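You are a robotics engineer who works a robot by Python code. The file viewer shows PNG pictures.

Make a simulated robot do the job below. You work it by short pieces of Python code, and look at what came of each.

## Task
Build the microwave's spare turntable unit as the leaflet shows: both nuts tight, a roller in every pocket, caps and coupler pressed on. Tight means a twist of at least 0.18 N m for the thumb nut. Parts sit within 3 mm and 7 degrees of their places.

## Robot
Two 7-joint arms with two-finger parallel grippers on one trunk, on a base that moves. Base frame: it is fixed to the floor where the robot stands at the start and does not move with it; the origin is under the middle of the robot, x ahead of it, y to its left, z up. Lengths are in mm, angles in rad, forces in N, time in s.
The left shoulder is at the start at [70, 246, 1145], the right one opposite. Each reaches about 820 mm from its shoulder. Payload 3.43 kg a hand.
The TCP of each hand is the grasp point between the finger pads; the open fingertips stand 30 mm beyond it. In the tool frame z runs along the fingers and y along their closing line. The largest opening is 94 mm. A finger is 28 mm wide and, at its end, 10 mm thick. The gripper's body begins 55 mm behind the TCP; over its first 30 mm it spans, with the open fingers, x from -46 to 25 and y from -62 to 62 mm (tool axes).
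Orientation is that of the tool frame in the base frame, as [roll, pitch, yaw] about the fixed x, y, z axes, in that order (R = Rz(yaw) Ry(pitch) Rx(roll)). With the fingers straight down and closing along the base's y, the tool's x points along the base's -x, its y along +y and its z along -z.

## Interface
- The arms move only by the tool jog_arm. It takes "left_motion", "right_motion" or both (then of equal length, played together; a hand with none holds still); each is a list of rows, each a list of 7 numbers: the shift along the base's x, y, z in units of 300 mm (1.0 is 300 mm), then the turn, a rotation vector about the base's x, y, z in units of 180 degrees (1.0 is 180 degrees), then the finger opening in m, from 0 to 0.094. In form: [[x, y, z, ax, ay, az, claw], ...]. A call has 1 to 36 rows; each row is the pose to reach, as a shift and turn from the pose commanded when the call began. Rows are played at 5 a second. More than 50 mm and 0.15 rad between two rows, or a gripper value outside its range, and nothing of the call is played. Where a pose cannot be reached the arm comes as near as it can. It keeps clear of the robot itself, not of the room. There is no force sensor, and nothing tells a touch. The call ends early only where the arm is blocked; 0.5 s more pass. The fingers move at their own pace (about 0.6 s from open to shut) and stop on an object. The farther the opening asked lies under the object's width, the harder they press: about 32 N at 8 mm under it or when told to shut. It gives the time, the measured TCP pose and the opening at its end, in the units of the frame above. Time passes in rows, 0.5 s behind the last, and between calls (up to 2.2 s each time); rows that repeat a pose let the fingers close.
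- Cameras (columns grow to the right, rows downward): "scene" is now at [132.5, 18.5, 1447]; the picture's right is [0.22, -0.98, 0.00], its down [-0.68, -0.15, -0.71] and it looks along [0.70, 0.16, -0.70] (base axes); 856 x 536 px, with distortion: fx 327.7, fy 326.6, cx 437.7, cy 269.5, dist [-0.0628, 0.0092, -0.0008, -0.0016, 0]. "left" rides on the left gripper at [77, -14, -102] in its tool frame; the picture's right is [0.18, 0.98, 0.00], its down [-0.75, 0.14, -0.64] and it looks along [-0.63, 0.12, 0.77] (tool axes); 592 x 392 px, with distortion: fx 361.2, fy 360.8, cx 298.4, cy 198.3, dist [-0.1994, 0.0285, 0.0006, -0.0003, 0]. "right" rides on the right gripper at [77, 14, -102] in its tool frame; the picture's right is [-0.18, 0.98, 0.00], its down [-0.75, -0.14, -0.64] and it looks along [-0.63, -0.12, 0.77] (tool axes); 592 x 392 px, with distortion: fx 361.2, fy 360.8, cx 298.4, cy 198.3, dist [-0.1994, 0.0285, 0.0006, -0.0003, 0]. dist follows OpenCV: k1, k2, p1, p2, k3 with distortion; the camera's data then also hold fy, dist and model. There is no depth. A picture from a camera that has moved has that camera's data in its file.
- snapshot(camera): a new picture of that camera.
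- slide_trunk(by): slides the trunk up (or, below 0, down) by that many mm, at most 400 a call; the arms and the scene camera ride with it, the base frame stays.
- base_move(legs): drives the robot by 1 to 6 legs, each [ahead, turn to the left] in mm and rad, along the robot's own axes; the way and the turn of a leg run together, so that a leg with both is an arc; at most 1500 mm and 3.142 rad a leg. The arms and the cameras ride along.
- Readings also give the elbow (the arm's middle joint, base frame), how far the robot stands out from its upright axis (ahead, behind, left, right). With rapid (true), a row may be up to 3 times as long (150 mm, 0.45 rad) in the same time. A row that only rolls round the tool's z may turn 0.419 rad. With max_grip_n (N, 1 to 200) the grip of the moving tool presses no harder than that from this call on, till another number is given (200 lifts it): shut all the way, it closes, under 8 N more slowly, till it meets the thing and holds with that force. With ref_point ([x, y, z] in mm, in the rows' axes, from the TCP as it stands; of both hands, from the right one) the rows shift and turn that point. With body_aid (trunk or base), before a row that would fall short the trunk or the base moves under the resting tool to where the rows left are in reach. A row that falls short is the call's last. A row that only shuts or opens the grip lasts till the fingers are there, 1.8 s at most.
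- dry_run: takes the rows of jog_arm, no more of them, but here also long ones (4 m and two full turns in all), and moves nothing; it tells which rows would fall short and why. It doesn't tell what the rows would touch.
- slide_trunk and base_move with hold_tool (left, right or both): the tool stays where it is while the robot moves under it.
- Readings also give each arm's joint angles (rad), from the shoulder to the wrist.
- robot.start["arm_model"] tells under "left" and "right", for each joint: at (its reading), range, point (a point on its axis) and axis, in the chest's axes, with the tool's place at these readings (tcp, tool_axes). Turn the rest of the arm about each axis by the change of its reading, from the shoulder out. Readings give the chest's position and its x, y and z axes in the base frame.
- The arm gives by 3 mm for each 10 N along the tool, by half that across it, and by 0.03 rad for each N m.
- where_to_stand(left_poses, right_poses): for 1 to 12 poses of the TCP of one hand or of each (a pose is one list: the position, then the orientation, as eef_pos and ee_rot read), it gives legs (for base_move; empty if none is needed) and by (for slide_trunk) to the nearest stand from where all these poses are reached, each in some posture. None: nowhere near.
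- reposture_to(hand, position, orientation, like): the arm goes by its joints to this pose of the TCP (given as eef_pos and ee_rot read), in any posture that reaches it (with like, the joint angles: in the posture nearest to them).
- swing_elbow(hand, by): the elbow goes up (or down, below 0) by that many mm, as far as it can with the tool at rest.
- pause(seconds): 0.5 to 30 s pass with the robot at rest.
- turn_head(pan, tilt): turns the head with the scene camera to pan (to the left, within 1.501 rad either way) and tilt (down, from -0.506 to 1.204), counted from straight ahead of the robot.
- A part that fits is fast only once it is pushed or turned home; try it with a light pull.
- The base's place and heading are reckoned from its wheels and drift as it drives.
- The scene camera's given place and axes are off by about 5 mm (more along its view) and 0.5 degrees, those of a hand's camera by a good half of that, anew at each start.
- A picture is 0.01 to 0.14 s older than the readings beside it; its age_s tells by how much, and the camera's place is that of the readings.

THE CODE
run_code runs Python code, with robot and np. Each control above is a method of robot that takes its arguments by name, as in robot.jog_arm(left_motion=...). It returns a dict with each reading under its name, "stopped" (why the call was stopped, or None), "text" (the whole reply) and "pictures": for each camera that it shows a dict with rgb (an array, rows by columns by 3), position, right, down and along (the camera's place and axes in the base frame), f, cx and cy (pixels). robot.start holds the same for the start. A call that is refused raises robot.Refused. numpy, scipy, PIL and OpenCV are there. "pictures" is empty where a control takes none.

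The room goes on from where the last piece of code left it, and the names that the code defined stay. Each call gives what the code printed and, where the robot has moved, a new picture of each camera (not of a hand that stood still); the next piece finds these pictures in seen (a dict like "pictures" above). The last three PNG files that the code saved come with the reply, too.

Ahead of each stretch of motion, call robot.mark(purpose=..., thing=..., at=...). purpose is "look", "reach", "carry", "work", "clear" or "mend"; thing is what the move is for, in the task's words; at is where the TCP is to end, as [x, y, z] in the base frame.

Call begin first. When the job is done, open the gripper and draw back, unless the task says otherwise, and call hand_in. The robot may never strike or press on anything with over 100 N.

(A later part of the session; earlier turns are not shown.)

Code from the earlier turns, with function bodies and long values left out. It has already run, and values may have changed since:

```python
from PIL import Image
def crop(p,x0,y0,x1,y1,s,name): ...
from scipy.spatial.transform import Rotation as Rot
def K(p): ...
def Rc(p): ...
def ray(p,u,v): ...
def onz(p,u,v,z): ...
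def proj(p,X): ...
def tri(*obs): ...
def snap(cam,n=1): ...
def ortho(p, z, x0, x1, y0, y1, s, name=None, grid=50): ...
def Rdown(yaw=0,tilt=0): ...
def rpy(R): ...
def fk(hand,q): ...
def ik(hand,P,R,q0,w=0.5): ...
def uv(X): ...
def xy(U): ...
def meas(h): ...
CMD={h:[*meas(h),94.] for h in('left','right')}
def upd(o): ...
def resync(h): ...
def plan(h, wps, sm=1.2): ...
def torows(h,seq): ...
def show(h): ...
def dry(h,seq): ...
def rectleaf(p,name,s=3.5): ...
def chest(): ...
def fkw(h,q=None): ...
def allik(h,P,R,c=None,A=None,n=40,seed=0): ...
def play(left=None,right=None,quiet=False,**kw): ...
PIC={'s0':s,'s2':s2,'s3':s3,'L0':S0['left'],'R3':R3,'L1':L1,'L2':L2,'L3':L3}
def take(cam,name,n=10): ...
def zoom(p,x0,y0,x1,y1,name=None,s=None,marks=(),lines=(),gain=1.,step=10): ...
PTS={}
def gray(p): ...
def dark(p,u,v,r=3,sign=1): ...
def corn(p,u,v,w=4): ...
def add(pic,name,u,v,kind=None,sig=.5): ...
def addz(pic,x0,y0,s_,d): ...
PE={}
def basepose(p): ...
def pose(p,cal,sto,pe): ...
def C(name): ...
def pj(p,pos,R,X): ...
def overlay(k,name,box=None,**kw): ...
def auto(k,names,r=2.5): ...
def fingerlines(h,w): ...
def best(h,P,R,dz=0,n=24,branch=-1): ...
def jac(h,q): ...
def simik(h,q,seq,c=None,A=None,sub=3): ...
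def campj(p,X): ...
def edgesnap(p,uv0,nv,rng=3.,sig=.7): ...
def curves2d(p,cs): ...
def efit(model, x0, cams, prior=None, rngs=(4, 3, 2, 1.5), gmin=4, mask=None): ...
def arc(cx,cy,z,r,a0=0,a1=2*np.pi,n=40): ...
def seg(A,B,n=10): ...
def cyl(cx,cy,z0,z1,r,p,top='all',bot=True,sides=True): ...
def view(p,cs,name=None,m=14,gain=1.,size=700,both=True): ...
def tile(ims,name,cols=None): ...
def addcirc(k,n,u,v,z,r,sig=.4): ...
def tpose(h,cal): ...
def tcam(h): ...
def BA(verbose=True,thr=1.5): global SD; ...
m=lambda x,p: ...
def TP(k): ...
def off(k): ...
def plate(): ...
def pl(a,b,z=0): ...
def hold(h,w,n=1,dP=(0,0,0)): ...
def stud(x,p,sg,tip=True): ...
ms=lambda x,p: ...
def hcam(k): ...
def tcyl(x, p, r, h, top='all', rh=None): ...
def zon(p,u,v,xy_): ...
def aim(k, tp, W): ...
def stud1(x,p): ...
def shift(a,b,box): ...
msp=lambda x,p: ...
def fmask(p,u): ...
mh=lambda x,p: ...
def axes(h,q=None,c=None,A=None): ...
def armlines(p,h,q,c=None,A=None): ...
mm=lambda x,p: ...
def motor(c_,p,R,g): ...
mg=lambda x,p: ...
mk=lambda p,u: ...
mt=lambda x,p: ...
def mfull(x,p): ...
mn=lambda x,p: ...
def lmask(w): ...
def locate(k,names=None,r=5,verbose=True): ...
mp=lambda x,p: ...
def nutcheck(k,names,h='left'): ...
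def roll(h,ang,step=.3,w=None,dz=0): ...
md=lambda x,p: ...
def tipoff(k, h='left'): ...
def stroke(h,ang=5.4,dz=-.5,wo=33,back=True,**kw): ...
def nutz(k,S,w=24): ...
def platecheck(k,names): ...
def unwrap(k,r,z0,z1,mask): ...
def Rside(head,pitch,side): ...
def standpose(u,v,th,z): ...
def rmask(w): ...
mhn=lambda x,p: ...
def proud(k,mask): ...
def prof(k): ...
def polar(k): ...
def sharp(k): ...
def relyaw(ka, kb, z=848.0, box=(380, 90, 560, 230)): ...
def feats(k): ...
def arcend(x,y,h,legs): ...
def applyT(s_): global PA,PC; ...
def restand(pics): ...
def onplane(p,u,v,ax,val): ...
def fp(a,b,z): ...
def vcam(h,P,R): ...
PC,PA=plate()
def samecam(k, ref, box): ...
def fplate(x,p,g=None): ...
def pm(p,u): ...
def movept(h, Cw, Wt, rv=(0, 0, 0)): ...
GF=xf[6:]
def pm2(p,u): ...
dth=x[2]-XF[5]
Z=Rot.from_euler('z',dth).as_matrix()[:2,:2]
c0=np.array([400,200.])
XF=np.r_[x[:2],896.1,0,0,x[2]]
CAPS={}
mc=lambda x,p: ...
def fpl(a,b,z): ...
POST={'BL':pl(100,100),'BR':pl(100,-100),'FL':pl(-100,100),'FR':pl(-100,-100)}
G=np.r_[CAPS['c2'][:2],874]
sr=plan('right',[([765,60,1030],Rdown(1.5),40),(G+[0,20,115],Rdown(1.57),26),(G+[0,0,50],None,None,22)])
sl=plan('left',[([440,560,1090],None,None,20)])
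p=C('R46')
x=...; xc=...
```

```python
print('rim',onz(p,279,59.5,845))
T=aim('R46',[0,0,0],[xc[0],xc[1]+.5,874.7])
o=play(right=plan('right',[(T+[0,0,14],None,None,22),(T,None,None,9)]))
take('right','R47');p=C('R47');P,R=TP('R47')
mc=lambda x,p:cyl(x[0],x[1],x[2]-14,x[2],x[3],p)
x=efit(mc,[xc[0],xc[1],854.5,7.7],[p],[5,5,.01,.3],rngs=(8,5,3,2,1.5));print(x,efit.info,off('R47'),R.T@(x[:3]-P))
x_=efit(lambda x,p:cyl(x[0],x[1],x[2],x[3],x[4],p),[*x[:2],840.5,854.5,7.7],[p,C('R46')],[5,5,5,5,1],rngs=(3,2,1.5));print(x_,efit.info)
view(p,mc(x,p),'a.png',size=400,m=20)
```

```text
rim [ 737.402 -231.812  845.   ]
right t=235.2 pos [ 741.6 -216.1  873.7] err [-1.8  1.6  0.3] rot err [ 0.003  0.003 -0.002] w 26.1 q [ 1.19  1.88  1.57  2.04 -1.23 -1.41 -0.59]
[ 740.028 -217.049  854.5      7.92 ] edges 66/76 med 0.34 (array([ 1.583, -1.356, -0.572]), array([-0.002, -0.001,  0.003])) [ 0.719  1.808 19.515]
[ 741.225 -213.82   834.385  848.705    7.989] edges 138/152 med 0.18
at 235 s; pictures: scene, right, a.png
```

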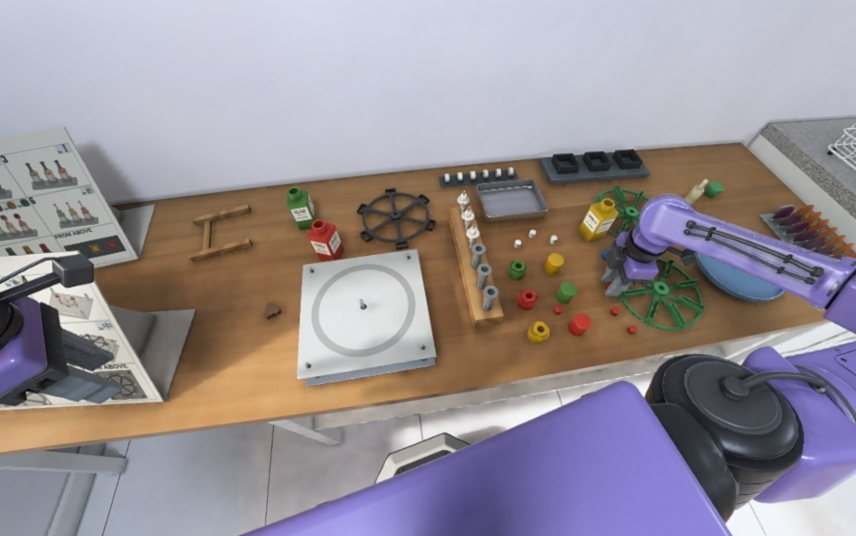

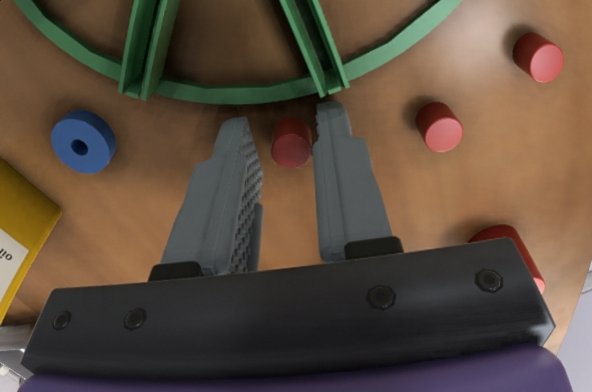

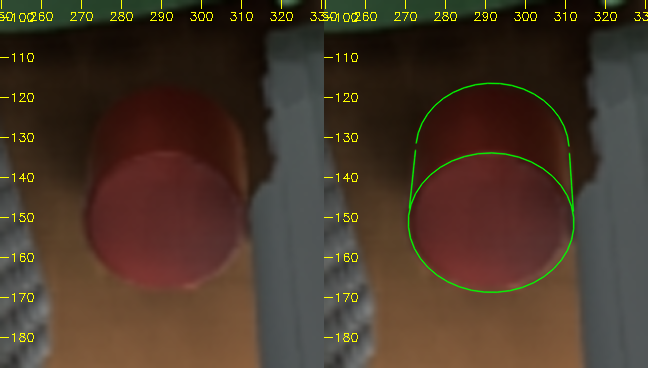

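```python
zc=R.T@(x[:3]-P);dP=R@[0,zc[1],0]
o=play(right=hold('right',22,1,dP)+hold('right',0,3,dP),max_grip_n=200)
OFF=np.array([1.2,-1.2,-.5])
def carrycap(po,k,yaw,zt):
    T=np.r_[POST[po][:2],906.5+4.5+14+zt]+OFF;P=CMD['right'][0]
    robot.mark(purpose="carry",thing="red cap",at=T.tolist())
    return play(right=plan('right',[(P+[0,0,30],None,None,22),([P[0],P[1]+15,975],None,None),([max(P[0]-10,690) if po[0]=='B' else 660,90,995],Rdown(yaw),None),(T+[0,-10,45],None,None),(T+[0,0,14],None,None,22),(T,None,None,8)]))
o=carrycap('BL','R48',1.5,zc[2])
take('right','R48');p=C('R48')
zoom(p,0,0,592,280,'a.png',s=2,lines=[campj(p,X) for X in fplate(XF,p,GF)[:3]]);
```

```text
right t=236.3 pos [ 742.  -216.1  874.6] err [0.4 1.6 1.2] rot err [ 0.003  0.002 -0.002] w 15.1 q [ 1.19  1.88  1.57  2.04 -1.23 -1.41 -0.59]
right t=241.1 pos [718.  419.7 945.2] err [0.7 1.6 1.2] rot err [ 0.003 -0.003 -0.   ] w 15.2 q [ 1.38 -0.13  1.8   0.91 -1.21 -2.02  0.58]
at 241 s; pictures: scene, right, a.png
```

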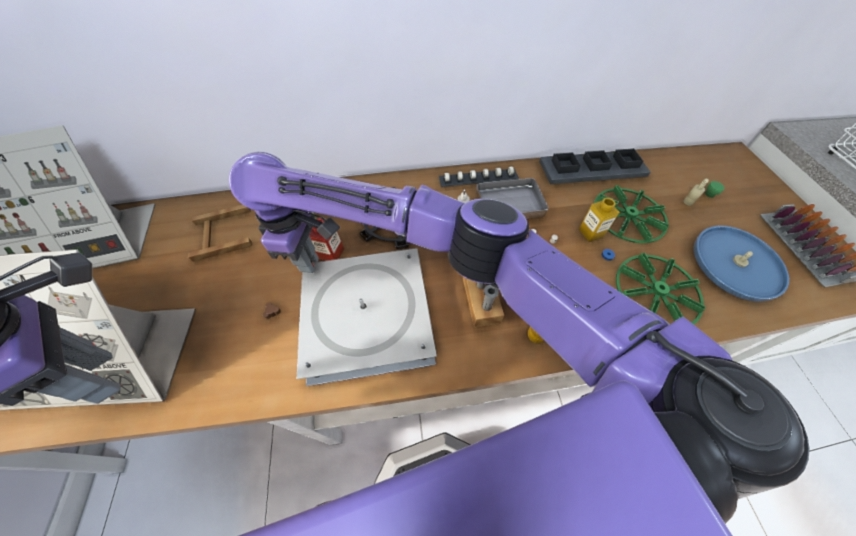

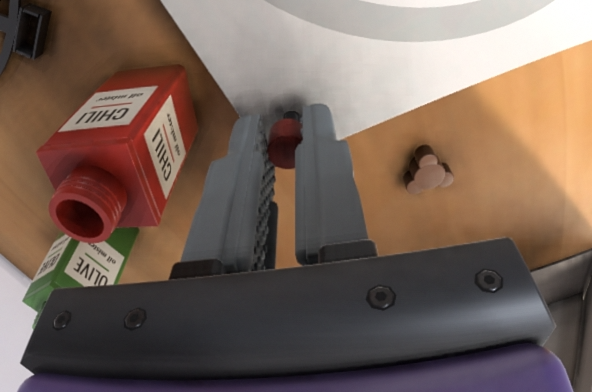

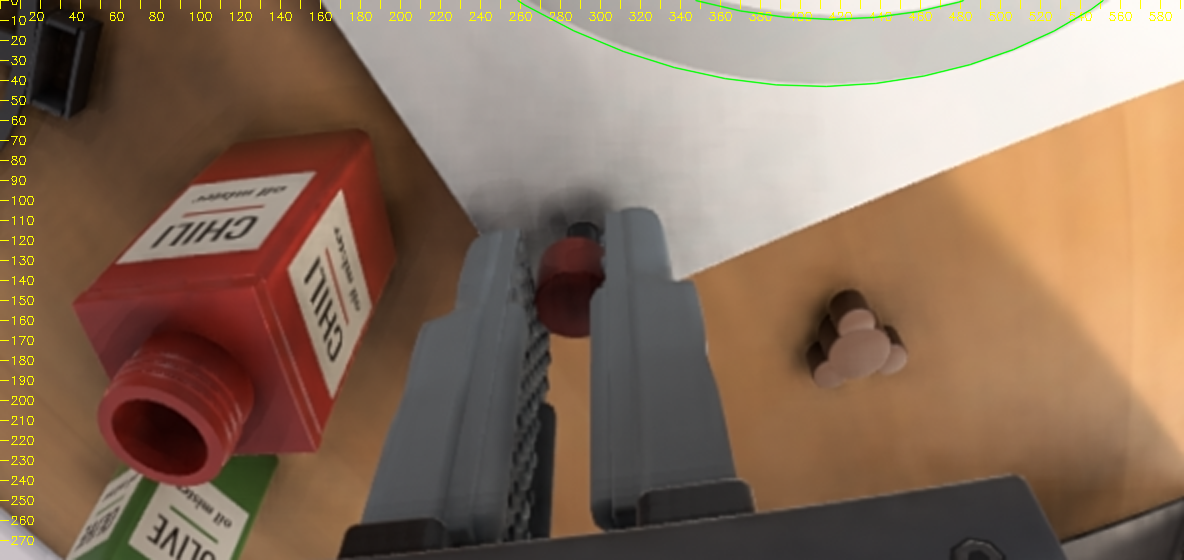

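```python
import inspect
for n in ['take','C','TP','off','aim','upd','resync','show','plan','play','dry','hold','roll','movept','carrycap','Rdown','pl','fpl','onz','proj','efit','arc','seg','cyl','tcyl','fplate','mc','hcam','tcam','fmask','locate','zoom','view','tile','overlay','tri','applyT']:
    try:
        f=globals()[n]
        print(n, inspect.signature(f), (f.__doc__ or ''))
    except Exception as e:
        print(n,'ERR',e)
print(list(PIC.keys())[-15:])
print(CMD)
print(POST, CAPS, XF, GF, zc)
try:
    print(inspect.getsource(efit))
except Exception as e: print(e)
```

```text
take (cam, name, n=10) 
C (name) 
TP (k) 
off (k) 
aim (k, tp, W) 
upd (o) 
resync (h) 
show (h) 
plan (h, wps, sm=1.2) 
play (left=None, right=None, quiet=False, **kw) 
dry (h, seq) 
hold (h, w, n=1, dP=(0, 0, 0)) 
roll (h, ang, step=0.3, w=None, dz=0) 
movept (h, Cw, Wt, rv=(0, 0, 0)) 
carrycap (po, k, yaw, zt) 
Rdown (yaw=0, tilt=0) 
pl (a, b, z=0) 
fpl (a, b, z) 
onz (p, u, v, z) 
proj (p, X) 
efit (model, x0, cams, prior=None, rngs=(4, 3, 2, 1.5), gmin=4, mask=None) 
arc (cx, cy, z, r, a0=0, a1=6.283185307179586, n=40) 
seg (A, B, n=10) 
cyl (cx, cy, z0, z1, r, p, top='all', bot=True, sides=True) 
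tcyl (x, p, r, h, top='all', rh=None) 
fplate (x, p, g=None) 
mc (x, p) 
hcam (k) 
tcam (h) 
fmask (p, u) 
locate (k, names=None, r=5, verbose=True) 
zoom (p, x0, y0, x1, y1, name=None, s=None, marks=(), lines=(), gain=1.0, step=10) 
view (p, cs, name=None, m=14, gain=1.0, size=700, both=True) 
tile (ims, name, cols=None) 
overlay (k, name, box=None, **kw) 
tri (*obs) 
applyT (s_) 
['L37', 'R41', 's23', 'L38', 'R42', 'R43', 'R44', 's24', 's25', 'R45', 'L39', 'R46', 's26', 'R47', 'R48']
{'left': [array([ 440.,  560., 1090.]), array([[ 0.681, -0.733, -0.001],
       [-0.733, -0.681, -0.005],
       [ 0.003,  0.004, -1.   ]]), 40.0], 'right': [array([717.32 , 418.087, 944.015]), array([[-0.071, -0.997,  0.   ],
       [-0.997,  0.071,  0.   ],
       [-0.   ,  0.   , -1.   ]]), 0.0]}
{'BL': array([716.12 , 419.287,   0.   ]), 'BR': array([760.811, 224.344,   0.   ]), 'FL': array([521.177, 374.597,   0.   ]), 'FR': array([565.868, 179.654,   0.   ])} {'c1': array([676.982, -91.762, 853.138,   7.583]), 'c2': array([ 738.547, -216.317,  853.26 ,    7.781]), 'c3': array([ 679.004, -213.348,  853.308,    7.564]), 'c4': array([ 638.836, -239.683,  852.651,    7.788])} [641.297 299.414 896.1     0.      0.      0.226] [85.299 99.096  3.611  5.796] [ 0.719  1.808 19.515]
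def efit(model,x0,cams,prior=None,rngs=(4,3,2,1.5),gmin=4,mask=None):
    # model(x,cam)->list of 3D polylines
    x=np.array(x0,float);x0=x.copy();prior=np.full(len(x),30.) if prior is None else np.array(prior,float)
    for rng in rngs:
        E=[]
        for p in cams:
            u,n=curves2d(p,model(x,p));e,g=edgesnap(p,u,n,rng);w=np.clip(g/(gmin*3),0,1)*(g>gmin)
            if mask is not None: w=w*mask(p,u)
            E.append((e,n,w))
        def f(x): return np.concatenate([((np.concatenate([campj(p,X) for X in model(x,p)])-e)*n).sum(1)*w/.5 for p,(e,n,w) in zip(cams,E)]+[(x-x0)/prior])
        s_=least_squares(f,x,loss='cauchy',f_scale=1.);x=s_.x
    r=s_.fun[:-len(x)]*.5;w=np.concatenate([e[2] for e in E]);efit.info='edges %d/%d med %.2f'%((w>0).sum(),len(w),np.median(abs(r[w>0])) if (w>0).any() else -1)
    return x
at 241 s; pictures: none, as the robot has not moved
```

```python
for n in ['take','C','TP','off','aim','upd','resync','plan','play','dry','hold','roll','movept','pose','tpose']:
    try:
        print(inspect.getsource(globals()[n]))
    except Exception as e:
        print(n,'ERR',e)
p=C('R48')
zoom(p,0,0,592,392,'a.png',s=2,lines=[campj(p,X) for X in fplate(np.array(XF),p,GF)],step=20)
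zoom(p,255,85,345,175,'b.png',s=10)
```

```text
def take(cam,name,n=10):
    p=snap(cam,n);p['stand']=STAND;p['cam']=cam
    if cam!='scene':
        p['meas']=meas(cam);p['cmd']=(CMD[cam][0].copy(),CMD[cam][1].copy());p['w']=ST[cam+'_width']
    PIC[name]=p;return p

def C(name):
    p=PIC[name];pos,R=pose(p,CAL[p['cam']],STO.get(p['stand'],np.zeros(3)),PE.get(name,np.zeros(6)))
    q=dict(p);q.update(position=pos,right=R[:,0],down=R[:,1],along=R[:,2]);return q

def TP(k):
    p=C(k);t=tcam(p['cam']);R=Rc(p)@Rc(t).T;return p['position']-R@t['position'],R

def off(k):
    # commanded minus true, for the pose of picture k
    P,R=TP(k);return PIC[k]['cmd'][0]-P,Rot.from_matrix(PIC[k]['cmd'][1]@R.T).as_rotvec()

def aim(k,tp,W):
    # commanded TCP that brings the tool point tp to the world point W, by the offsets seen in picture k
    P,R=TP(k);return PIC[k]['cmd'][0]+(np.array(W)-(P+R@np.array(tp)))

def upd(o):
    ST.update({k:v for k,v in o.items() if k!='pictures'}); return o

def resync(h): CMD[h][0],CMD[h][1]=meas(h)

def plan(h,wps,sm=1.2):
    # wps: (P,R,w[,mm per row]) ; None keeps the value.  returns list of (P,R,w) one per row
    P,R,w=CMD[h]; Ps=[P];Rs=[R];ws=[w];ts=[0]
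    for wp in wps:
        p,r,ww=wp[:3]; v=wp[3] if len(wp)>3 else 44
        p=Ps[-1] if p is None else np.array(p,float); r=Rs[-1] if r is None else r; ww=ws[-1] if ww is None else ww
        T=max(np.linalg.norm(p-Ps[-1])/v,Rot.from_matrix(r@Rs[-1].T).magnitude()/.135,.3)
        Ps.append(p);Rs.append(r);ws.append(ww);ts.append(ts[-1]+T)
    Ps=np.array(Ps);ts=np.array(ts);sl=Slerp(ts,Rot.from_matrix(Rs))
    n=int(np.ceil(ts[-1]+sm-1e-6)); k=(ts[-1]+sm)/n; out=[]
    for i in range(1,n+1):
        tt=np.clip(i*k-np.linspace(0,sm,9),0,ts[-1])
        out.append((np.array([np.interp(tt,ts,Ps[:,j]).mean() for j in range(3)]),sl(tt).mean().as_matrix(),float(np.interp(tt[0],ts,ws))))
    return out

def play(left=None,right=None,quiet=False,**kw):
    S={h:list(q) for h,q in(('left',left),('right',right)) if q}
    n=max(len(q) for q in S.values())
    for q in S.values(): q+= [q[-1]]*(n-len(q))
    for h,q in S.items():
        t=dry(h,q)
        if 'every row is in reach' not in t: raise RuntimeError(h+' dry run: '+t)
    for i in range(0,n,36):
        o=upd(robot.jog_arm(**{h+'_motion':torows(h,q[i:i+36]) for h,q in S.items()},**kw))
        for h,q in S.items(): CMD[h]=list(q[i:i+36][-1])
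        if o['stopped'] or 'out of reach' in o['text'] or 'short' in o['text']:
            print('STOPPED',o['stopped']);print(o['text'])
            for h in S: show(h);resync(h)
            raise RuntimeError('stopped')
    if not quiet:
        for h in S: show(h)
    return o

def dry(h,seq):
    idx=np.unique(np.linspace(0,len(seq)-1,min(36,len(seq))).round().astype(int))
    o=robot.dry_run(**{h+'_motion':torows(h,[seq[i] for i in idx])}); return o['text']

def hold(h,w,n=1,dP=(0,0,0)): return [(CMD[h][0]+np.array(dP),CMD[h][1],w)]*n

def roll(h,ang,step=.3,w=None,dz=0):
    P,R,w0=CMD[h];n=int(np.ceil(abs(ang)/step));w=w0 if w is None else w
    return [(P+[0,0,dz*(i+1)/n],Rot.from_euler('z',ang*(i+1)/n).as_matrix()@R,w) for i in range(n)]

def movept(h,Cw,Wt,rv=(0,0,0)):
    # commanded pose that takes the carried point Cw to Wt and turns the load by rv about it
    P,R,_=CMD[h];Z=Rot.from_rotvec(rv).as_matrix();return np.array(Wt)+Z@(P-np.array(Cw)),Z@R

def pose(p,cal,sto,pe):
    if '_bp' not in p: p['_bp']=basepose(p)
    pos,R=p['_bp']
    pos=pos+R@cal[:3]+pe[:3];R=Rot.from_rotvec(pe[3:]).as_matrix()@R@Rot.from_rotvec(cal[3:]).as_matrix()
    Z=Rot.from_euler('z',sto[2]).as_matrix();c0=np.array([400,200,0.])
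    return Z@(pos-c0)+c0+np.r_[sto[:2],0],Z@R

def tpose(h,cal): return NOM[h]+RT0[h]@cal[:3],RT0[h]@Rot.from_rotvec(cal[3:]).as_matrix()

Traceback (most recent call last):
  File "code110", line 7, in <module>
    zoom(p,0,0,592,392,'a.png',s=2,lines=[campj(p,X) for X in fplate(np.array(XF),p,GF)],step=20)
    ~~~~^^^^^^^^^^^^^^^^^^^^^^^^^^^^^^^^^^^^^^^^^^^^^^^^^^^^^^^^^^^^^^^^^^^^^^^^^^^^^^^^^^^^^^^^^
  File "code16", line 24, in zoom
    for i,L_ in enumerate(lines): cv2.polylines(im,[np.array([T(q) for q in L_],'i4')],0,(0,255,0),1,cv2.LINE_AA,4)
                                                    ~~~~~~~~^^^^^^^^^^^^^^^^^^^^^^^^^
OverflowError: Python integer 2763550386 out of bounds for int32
at 241 s; pictures: none, as the robot has not moved
```

```python
def vis(p,cs,m=0):
    out=[]
    H,W=p['rgb'].shape[:2]
    for X in cs:
        Q=(X-p['position'])@Rc(p)
        ok=(Q[:,2]>20)&(np.hypot(Q[:,0],Q[:,1])<1.25*Q[:,2])
        u=campj(p,X)
        ok&=(u[:,0]>m)&(u[:,0]<W-m)&(u[:,1]>m)&(u[:,1]<H-m)
        idx=np.where(ok)[0]
        for g in np.split(idx,np.where(np.diff(idx)>1)[0]+1):
            if len(g)>=3: out.append(X[g])
    return out
p=C('R48')
zoom(p,0,0,592,392,'a.png',s=2,lines=[campj(p,X) for X in vis(p,fplate(np.array(XF),p,GF))],step=20)
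zoom(p,255,85,345,175,'b.png',s=10)
print(TP('R48'),off('R48'))
```

```text
(array([716.66 , 418.894, 945.219]), array([[-0.072, -0.997,  0.002],
       [-0.997,  0.072,  0.001],
       [-0.002, -0.002, -1.   ]])) (array([ 0.66 , -0.807, -1.204]), array([-0.001,  0.002,  0.001]))
at 241 s; pictures: a.png, b.png
```

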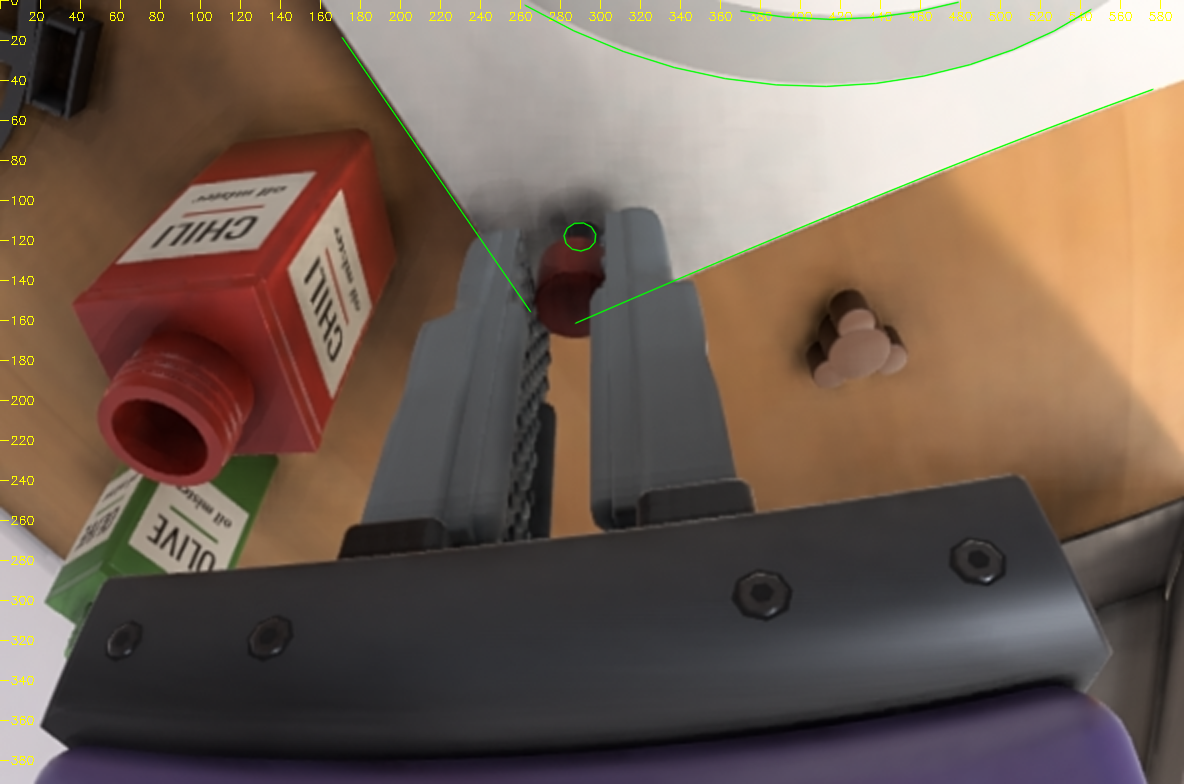

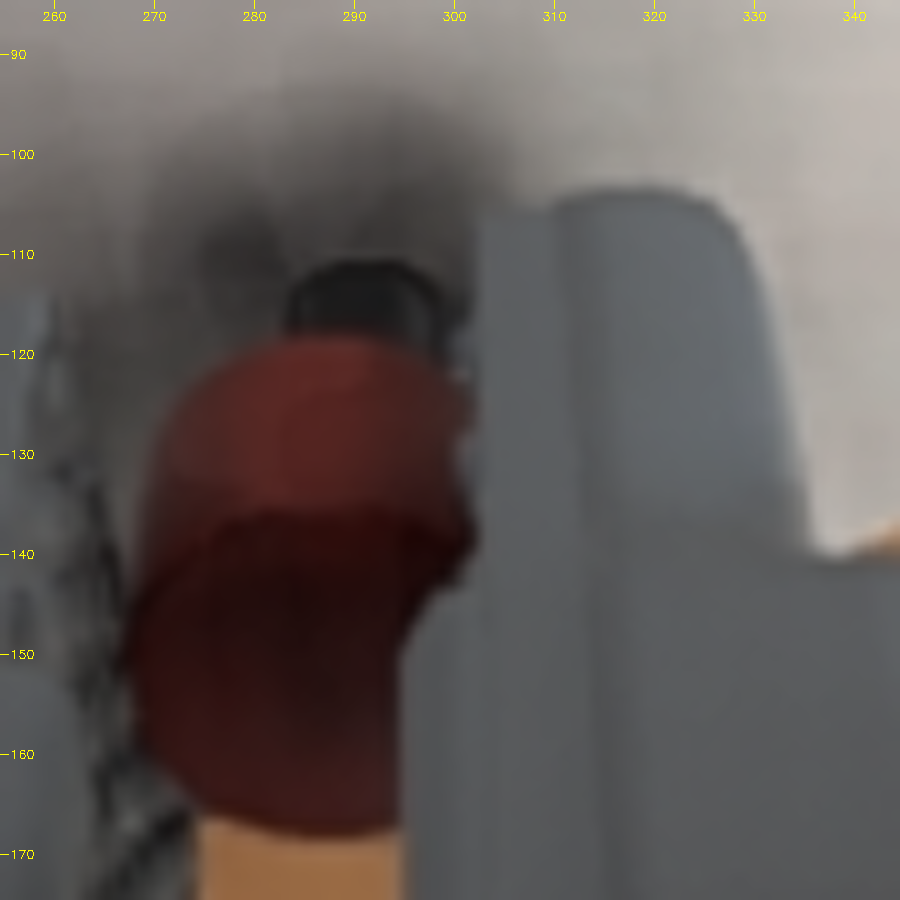

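```python
def gmask(p,u):
    # right hand camera, jaws ~15 mm: true outside the gripper's image
    x,y=u[:,0],u[:,1]
    inside=((x>np.interp(y,[105,160,265],[228,205,165]))&(x<np.interp(y,[98,140,240],[338,352,382]))&(y>96))|(y>np.interp(x,[0,510,592],[290,230,230]))
    return ~inside
def locfp(k,mask=gmask,extra=None,sig=(1.2,1.2,1.0,.002,.002,.002),rngs=(4,3,2,1.5)):
    PE[k]=np.zeros(6);p=C(k);cs=vis(p,fplate(np.array(XF),p,GF),m=6)
    if extra: cs=cs+extra
    c0=p['position']
    def model(x,p):
        R=Rot.from_rotvec(x[3:]).as_matrix()
        return [(X-c0-x[:3])@R+c0 for X in cs]
    x=efit(model,np.zeros(6),[p],prior=sig,mask=mask,rngs=rngs)
    PE[k]=x.copy();print(k,'pose fix',(x*[1,1,1,1e3,1e3,1e3]).round(2),efit.info)
locfp('R48')
p=C('R48');t=hcam('R48')
xc=efit(lambda x,p:tcyl(x,p,7.8,14),[0.7,0,19.5,0],[t],prior=[2,.3,2,.03],mask=fmask);print(xc,efit.info)
P,R=TP('R48');print(P,off('R48'))
pin=fpl(100,100,896.1);print(pin,POST['BL'])
bot=P+R@(xc[:3]+14*np.array([np.sin(xc[3]),0,np.cos(xc[3])]));print('cap bottom',bot)
L_=[campj(t,X) for X in tcyl(xc,t,7.8,14)]+[campj(p,arc(pin[0],pin[1],896.1,3.6)),campj(p,arc(pin[0],pin[1],896.1,2.5))]
zoom(p,255,85,345,175,'b.png',s=10,lines=L_,gain=1.6)
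```

```text
R48 pose fix [ 1.13  0.84 -1.69 -0.06 -0.2  -0.36] edges 25/43 med 0.08
[-0.589 -0.118 21.598 -0.006] edges 25/76 med 0.12
[717.835 419.716 943.532] (array([-0.515, -1.629,  0.483]), array([-0.001,  0.003,  0.001]))
[716.352 419.275 896.1  ] [716.12  419.287   0.   ]
cap bottom [718.095 420.421 907.936]
at 241 s; pictures: b.png
```

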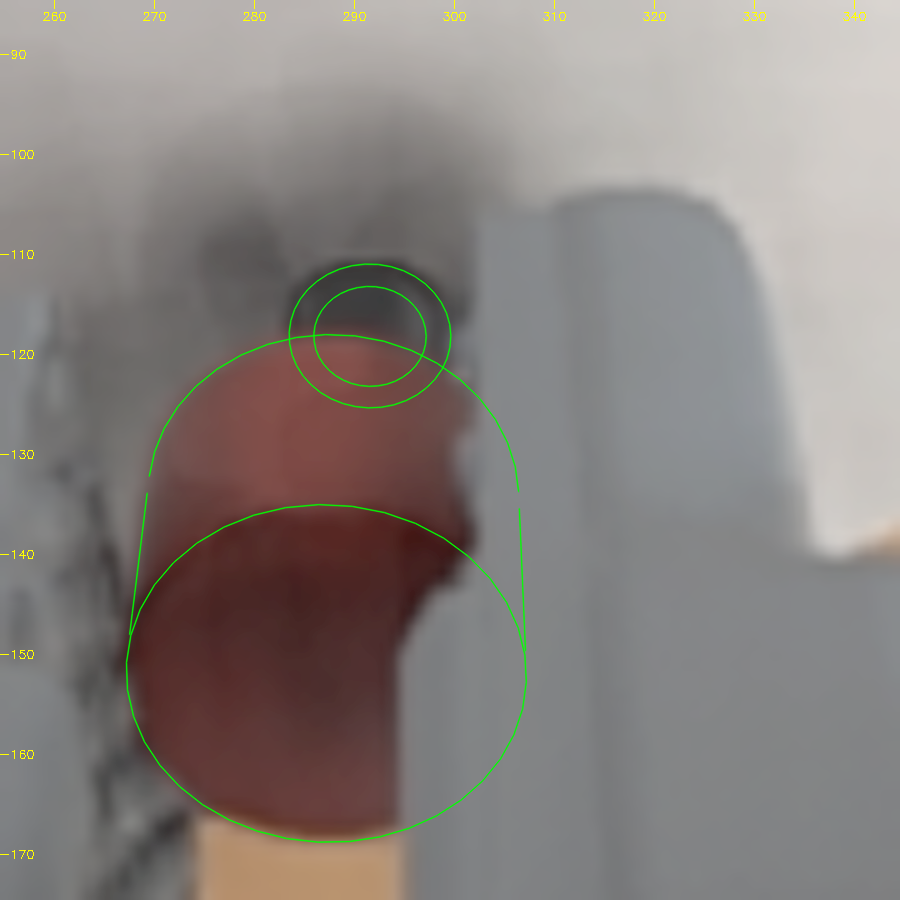

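```python
P0=CMD['right'][0].copy()
T=P0+[-1.6,-.3,-13]
robot.mark(purpose="work",thing="red cap",at=T.tolist())
play(right=plan('right',[(P0+[-1.6,-.3,-1],None,None,2),(T,None,None,3)]))
take('right','R49');print(CMD['right'][0],meas('right')[0])
locfp('R49');p=C('R49');t=hcam('R49')
xc2=efit(lambda x,p:tcyl(x,p,7.8,14),[0,0,20.8,0],[t],prior=[2,.3,2,.03],mask=fmask);print(xc2,efit.info)
P,R=TP('R49');print(P,off('R49'))
bot=P+R@(xc2[:3]+14*np.array([np.sin(xc2[3]),0,np.cos(xc2[3])]));print('cap bottom',bot)
zoom(p,255,85,345,175,'b.png',s=10,gain=1.6)
```

```text
right t=242.6 pos [715.3 420.2 931.9] err [-0.4  2.4  0.9] rot err [ 0.003 -0.003 -0.   ] w 15.2 q [ 1.36 -0.13  1.79  0.9  -1.23 -1.99  0.57]
[715.72  417.787 931.015] [715.3 420.2 931.9]
R49 pose fix [ 1.52  1.   -0.79 -0.3  -0.4  -0.71] edges 29/47 med 0.11
[-0.93  -0.15  22.044  0.003] edges 25/76 med 0.10
[716.471 420.587 931.123] (array([-0.751, -2.799, -0.109]), array([-0.002,  0.001,  0.   ]))
cap bottom [716.714 421.528 895.082]
at 243 s; pictures: scene, right, b.png
```

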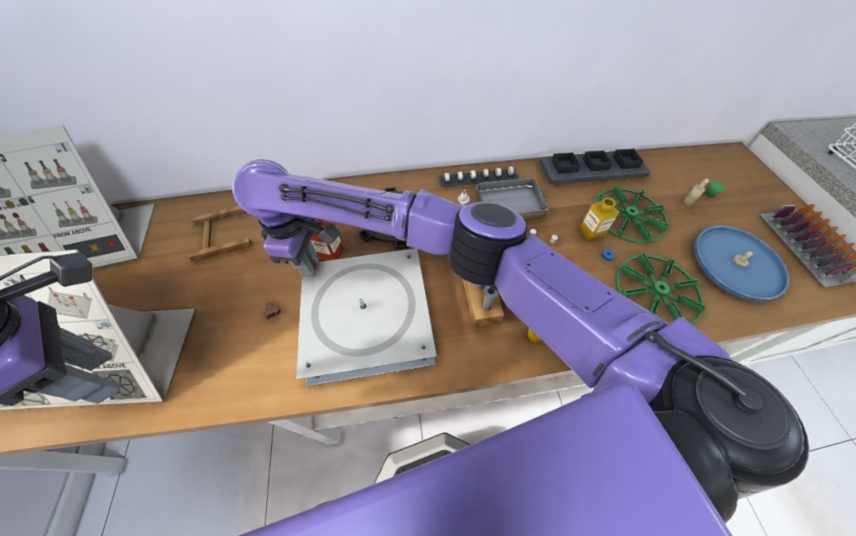

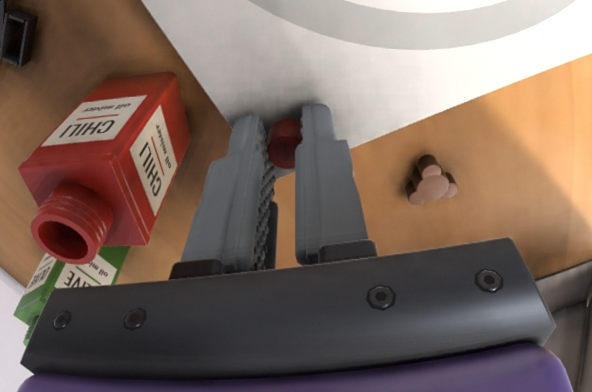

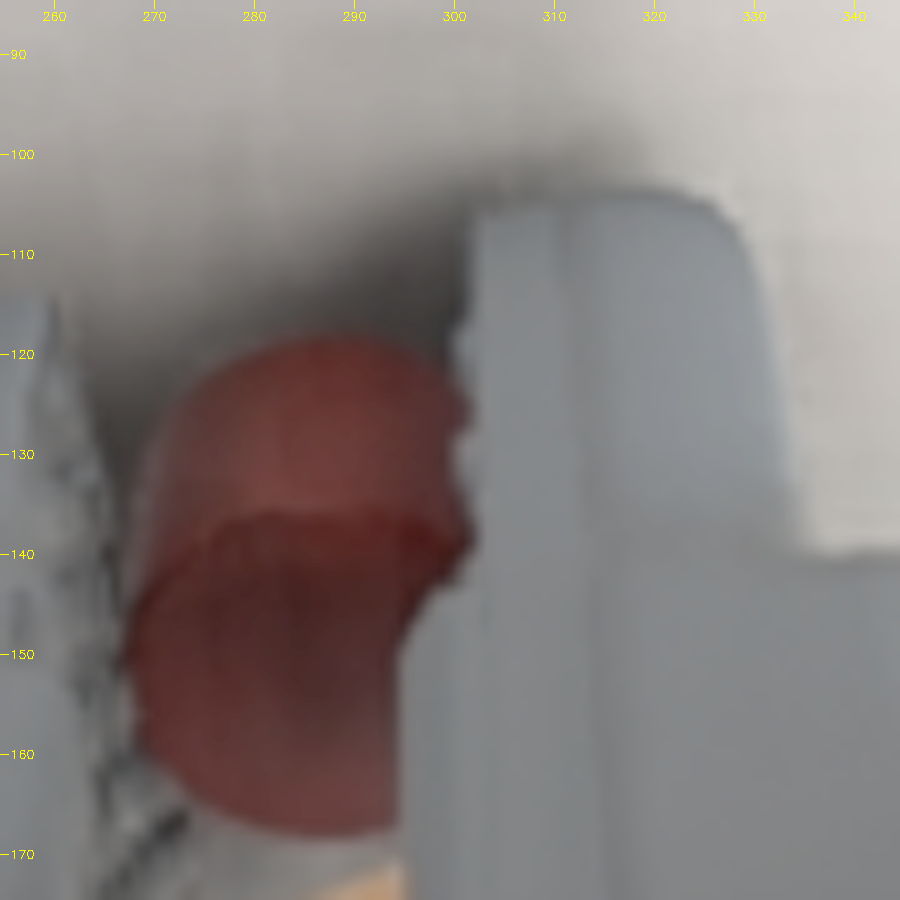

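```python
P0=CMD['right'][0].copy()
T=P0+[0,1.2,-10]
play(right=plan('right',[(T,None,None,2.5)]))
take('right','R50');print(CMD['right'][0],meas('right')[0])
locfp('R50');p=C('R50');t=hcam('R50')
xc2=efit(lambda x,p:tcyl(x,p,7.8,14),[0,0,20.8,0],[t],prior=[2,.3,2,.03],mask=fmask);print(xc2,efit.info)
P,R=TP('R50');print(P,off('R50'))
bot=P+R@(xc2[:3]+14*np.array([np.sin(xc2[3]),0,np.cos(xc2[3])]));print('cap bottom',bot)
zoom(p,255,85,345,175,'b.png',s=10,gain=1.6)
```

```text
right t=244.0 pos [716.  420.2 931.4] err [ 0.3  1.2 10.4] rot err [ 0.007 -0.007 -0.001] w 15.1 q [ 1.36 -0.14  1.78  0.89 -1.24 -1.97  0.56]
[715.72  418.987 921.015] [716.  420.2 931.4]
R50 pose fix [ 0.74  0.75 -1.23 -0.36 -0.15 -0.95] edges 29/47 med 0.09
[-0.645 -0.062 21.481  0.004] edges 23/76 med 0.04
[716.227 420.183 929.477] (array([-0.507, -1.195, -8.462]), array([-0.007,  0.009,  0.001]))
cap bottom [716.649 420.994 894.003]
at 244 s; pictures: scene, b.png
```

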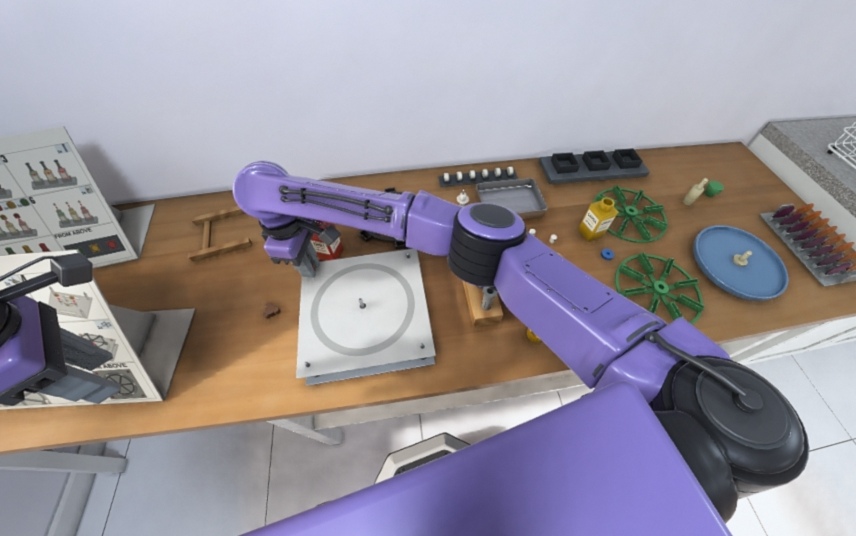

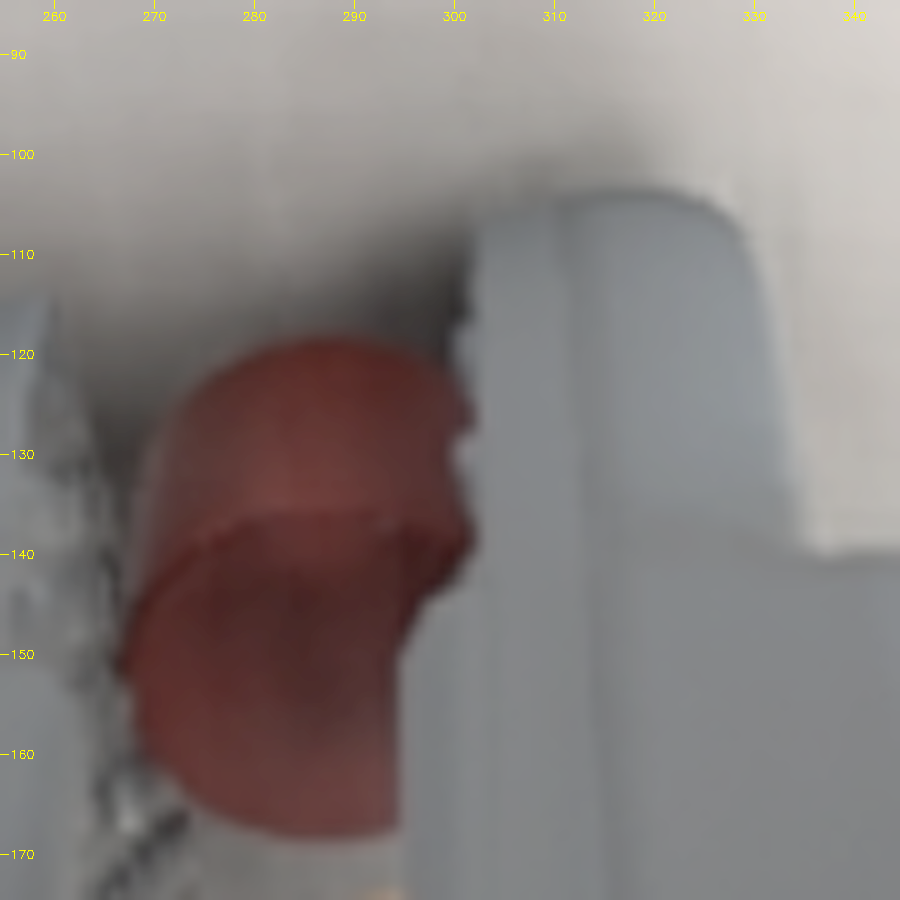

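```python
P0=CMD['right'][0].copy()
T=P0+[0,0,11.3]
play(right=plan('right',[(T,None,None,5)]))
take('right','R51');print(CMD['right'][0],meas('right')[0])
locfp('R51')
for k in ['R49','R50','R51']:
    P,R=TP(k);print(k,P,'pin base in tool',R.T@(pin-P),campj(C(k),[pin]))
```

```text
right t=244.9 pos [714.8 420.1 930. ] err [-0.9  1.1 -2.3] rot err [ 0.002 -0.006 -0.003] w 14.9 q [ 1.35 -0.14  1.8   0.9  -1.25 -2.    0.57]
[715.72  418.987 932.315] [714.8 420.1 930. ]
R51 pose fix [ 1.73  0.7  -0.37 -0.16 -0.52 -0.25] edges 29/47 med 0.10
R49 [716.471 420.587 931.123] pin base in tool [ 1.379  0.05  35.021] [[287.251 130.974]]
R50 [716.227 420.183 929.477] pin base in tool [ 1.134  0.094 33.37 ] [[287.39  133.435]]
R51 [716.92  420.551 929.458] pin base in tool [ 1.345  0.652 33.354] [[288.615 132.804]]
at 245 s; pictures: scene
```

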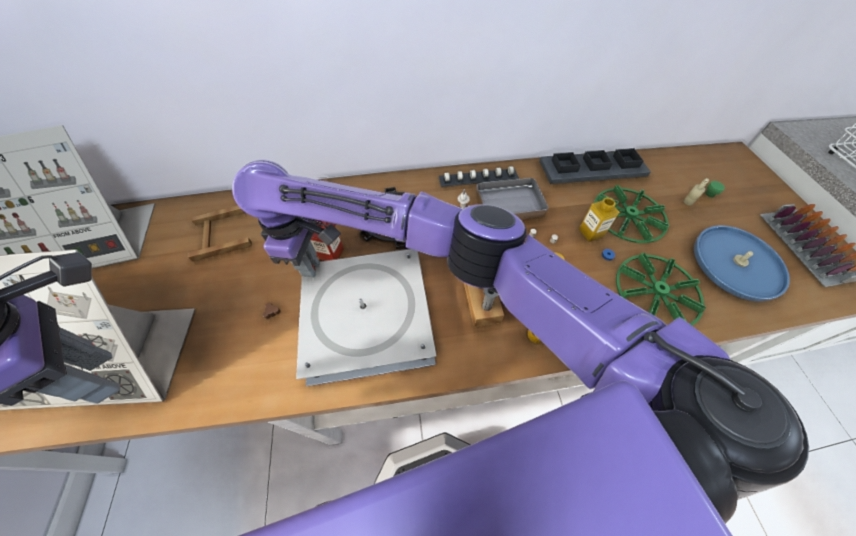

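```python
a=ortho(C('s24'),845,450,1150,-450,200,1.4,None)
b=zoom(C('R46'),0,0,592,392,None,s=2,step=20,marks=[proj(C('R46'),X) for X in [[678.8,-91.5,854.5],[681.2,-214,854.5],[640.4,-239.7,854.5]]])
Image.fromarray(a).save('a.png');Image.fromarray(b).save('b.png')
print(PIC['R46']['cmd'][0],PIC['R47']['cmd'][0],TP('R46')[0],TP('R47')[0],off('R46'),off('R47'))
```

```text
[ 738.547 -216.317  924.   ] [ 743.433 -217.723  873.443] [ 735.59  -214.376  925.257] [ 741.85  -216.367  874.015] (array([ 2.956, -1.941, -1.257]), array([-0.001, -0.   ,  0.002])) (array([ 1.583, -1.356, -0.572]), array([-0.002, -0.001,  0.003]))
at 245 s; pictures: a.png, b.png
```

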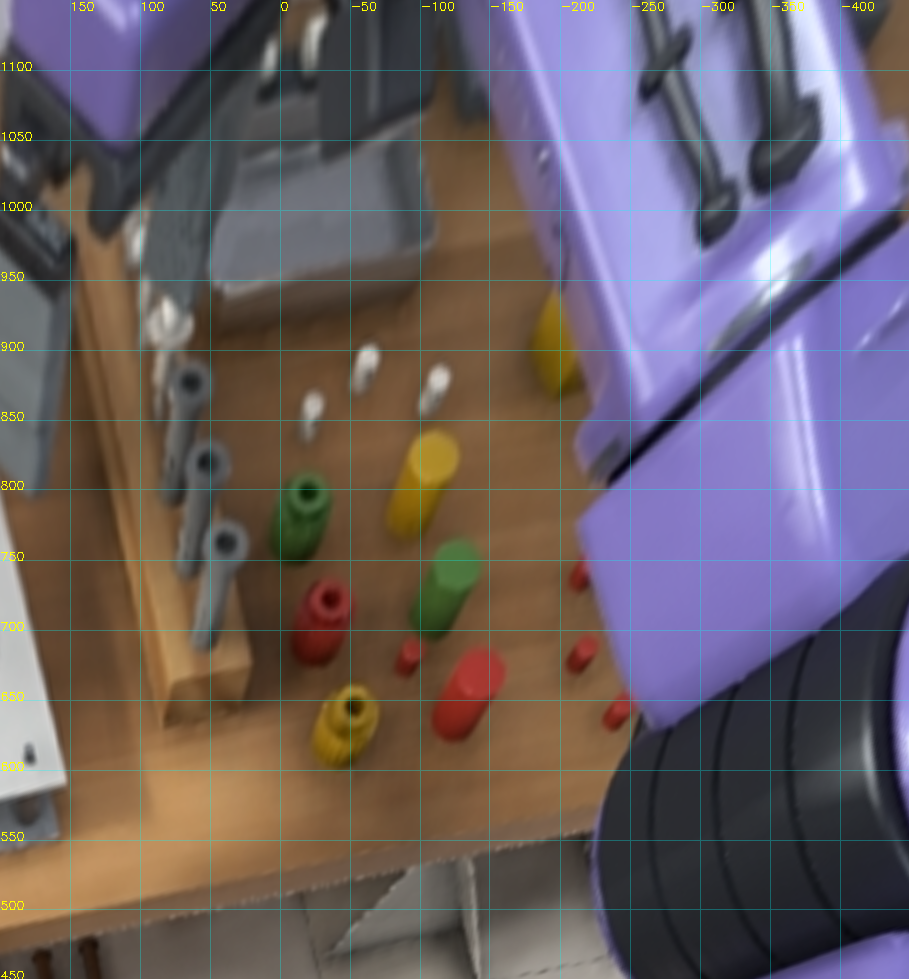

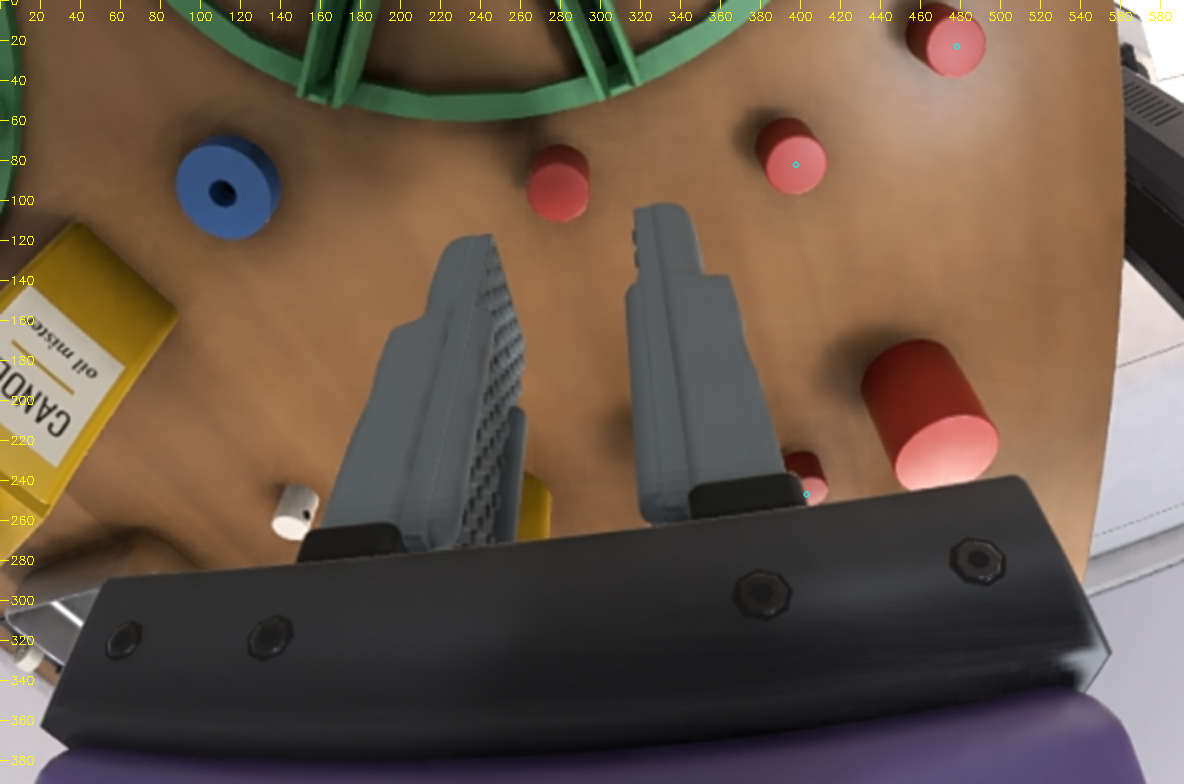

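```python
def fetchcap(c,yaw,w=27,via=None):
    P=CMD['right'][0];T=np.array([c[0]+2.0,c[1]-1.5,873.6])
    robot.mark(purpose="clear",thing="red cap",at=(P+[0,0,30]).tolist())
    play(right=plan('right',[(P+[0,0,1],None,w,1.0),(P+[0,0,30],None,w,22)],sm=.6),quiet=True)
    robot.mark(purpose="reach",thing="red cap",at=T.tolist())
    P=CMD['right'][0]
    via=via or [([P[0]-10,P[1]-50,990],None,None),([685,50,995],Rdown(yaw),None)]
    return play(right=plan('right',via+[(T+[0,12,70],Rdown(yaw),None),(T+[0,0,30],None,None,30),(T,None,None,12)]))
fetchcap((681.2,-214.0),1.5)
take('right','R52');p=C('R52');print(off('R52'))
x3=efit(mc,[681.2,-214,854.3,7.7],[p],prior=[4,4,.2,.1],mask=lambda p,u:(u[:,0]>268)&(u[:,0]<312));print(x3,efit.info)
P,R=TP('R52');print('cap top in tool',R.T@(x3[:3]-P))
view(p,mc(x3,p),'b.png',m=25,gain=1.4)
```

```text
right t=250.8 pos [ 683.4 -213.3  874.4] err [0.2 2.2 0.8] rot err [-0.001  0.005 -0.002] w 27.0 q [ 1.18  2.05  1.52  2.24 -1.29 -1.36 -0.5 ]
(array([-0.051, -0.894, -0.291]), array([ 0.001, -0.004, -0.   ]))
[ 680.429 -215.117  854.273    7.605] edges 47/76 med 0.15
cap top in tool [ 0.688  2.71  19.629]
at 251 s; pictures: scene, right, b.png
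```

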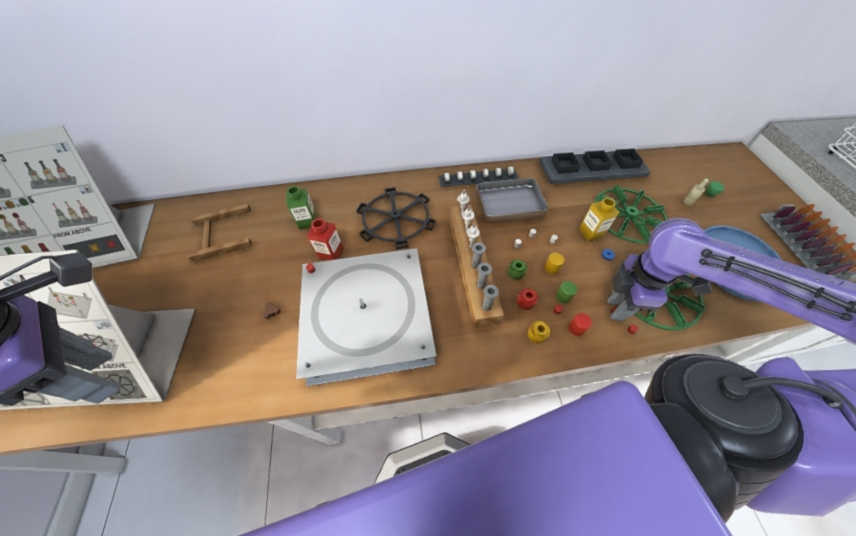

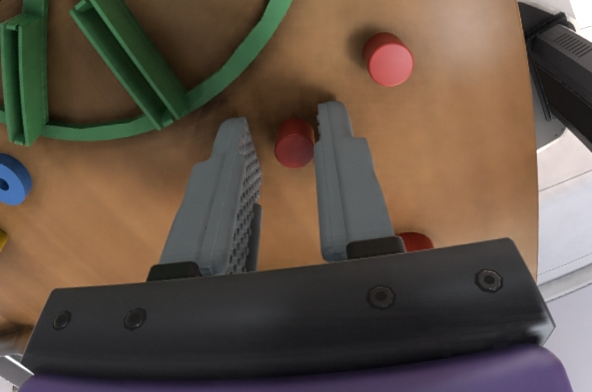

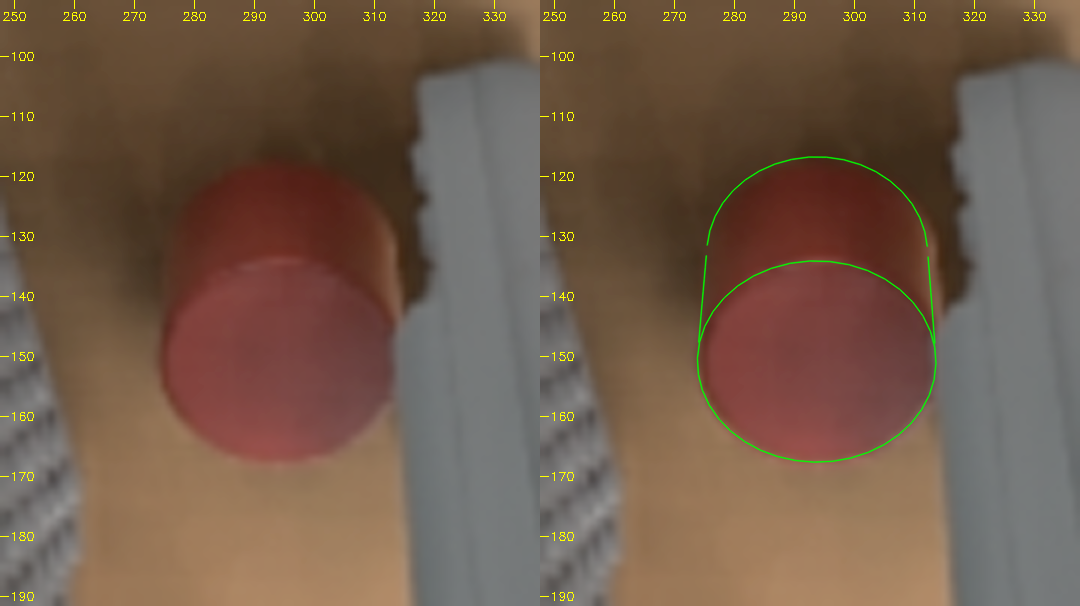

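```python
take('scene','s27')
p=C('R52');x4=efit(mc,[640.4,-239.7,854.3,7.6],[p],prior=[4,4,.2,.1]);print('c4',x4,efit.info,off('R52'))
P=CMD['right'][0]
play(right=hold('right',20,1,(-2.6,0,0))+hold('right',0,3,(-2.6,0,0)))
OFF=np.array([-.4,-.3,-.5])
carrycap('FL',None,1.5,19.5)
take('right','R53')
def capcheck(k,a,b,zb=33.4):
    locfp(k);p=C(k);t=hcam(k)
    xc=efit(lambda x,p:tcyl(x,p,7.8,14),[-.5,0,21.3,0],[t],prior=[2,.3,2,.03],mask=fmask);print('cap fit',xc,efit.info)
    bt=xc[:3]+14*np.array([np.sin(xc[3]),0,np.cos(xc[3])]);c0=t['position'];bt=c0+(bt-c0)*(zb-c0[2])/(bt[2]-c0[2])+[.5,0,0]
    P,R=TP(k);pin=fpl(a,b,896.1);W=P+R@bt;print('TCP',P,'off',off(k),'cap bottom tool',bt,'world',W,'pin-cap',pin-W)
    zoom(p,255,85,345,175,'b.png',s=10,gain=1.6,lines=[campj(t,X) for X in tcyl(xc,t,7.8,14)]+[campj(p,arc(pin[0],pin[1],896.1,3.6))])
    return pin-W
d=capcheck('R53',-100,100)
```

```text
c4 [ 639.889 -240.619  854.316    7.561] edges 57/76 med 0.23 (array([-0.051, -0.894, -0.291]), array([ 0.001, -0.004, -0.   ]))
right t=251.6 pos [ 680.7 -214.2  873.4] err [ 0.1  1.3 -0.2] rot err [-0.001  0.005 -0.002] w 15.0 q [ 1.18  2.06  1.52  2.25 -1.3  -1.36 -0.5 ]
right t=256.4 pos [522.1 375.3 944.9] err [1.3 1.  0.9] rot err [-0.    -0.001 -0.002] w 15.0 q [ 1.3  -0.03  1.7   1.65 -1.1  -2.13  1.28]
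R53 pose fix [ 0.39  1.67 -0.65 -2.58  0.04 -1.73] edges 57/87 med 0.14
cap fit [-0.861 -0.177 22.255 -0.03 ] edges 27/76 med 0.08
TCP [521.573 376.199 944.062] off (array([-0.796, -1.902, -0.062]), array([0.003, 0.   , 0.002])) cap bottom tool [ 0.834  0.197 33.4  ] world [521.326 375.273 910.665] pin-cap [  0.11   -0.805 -14.565]
at 256 s; pictures: scene, right, b.png
```

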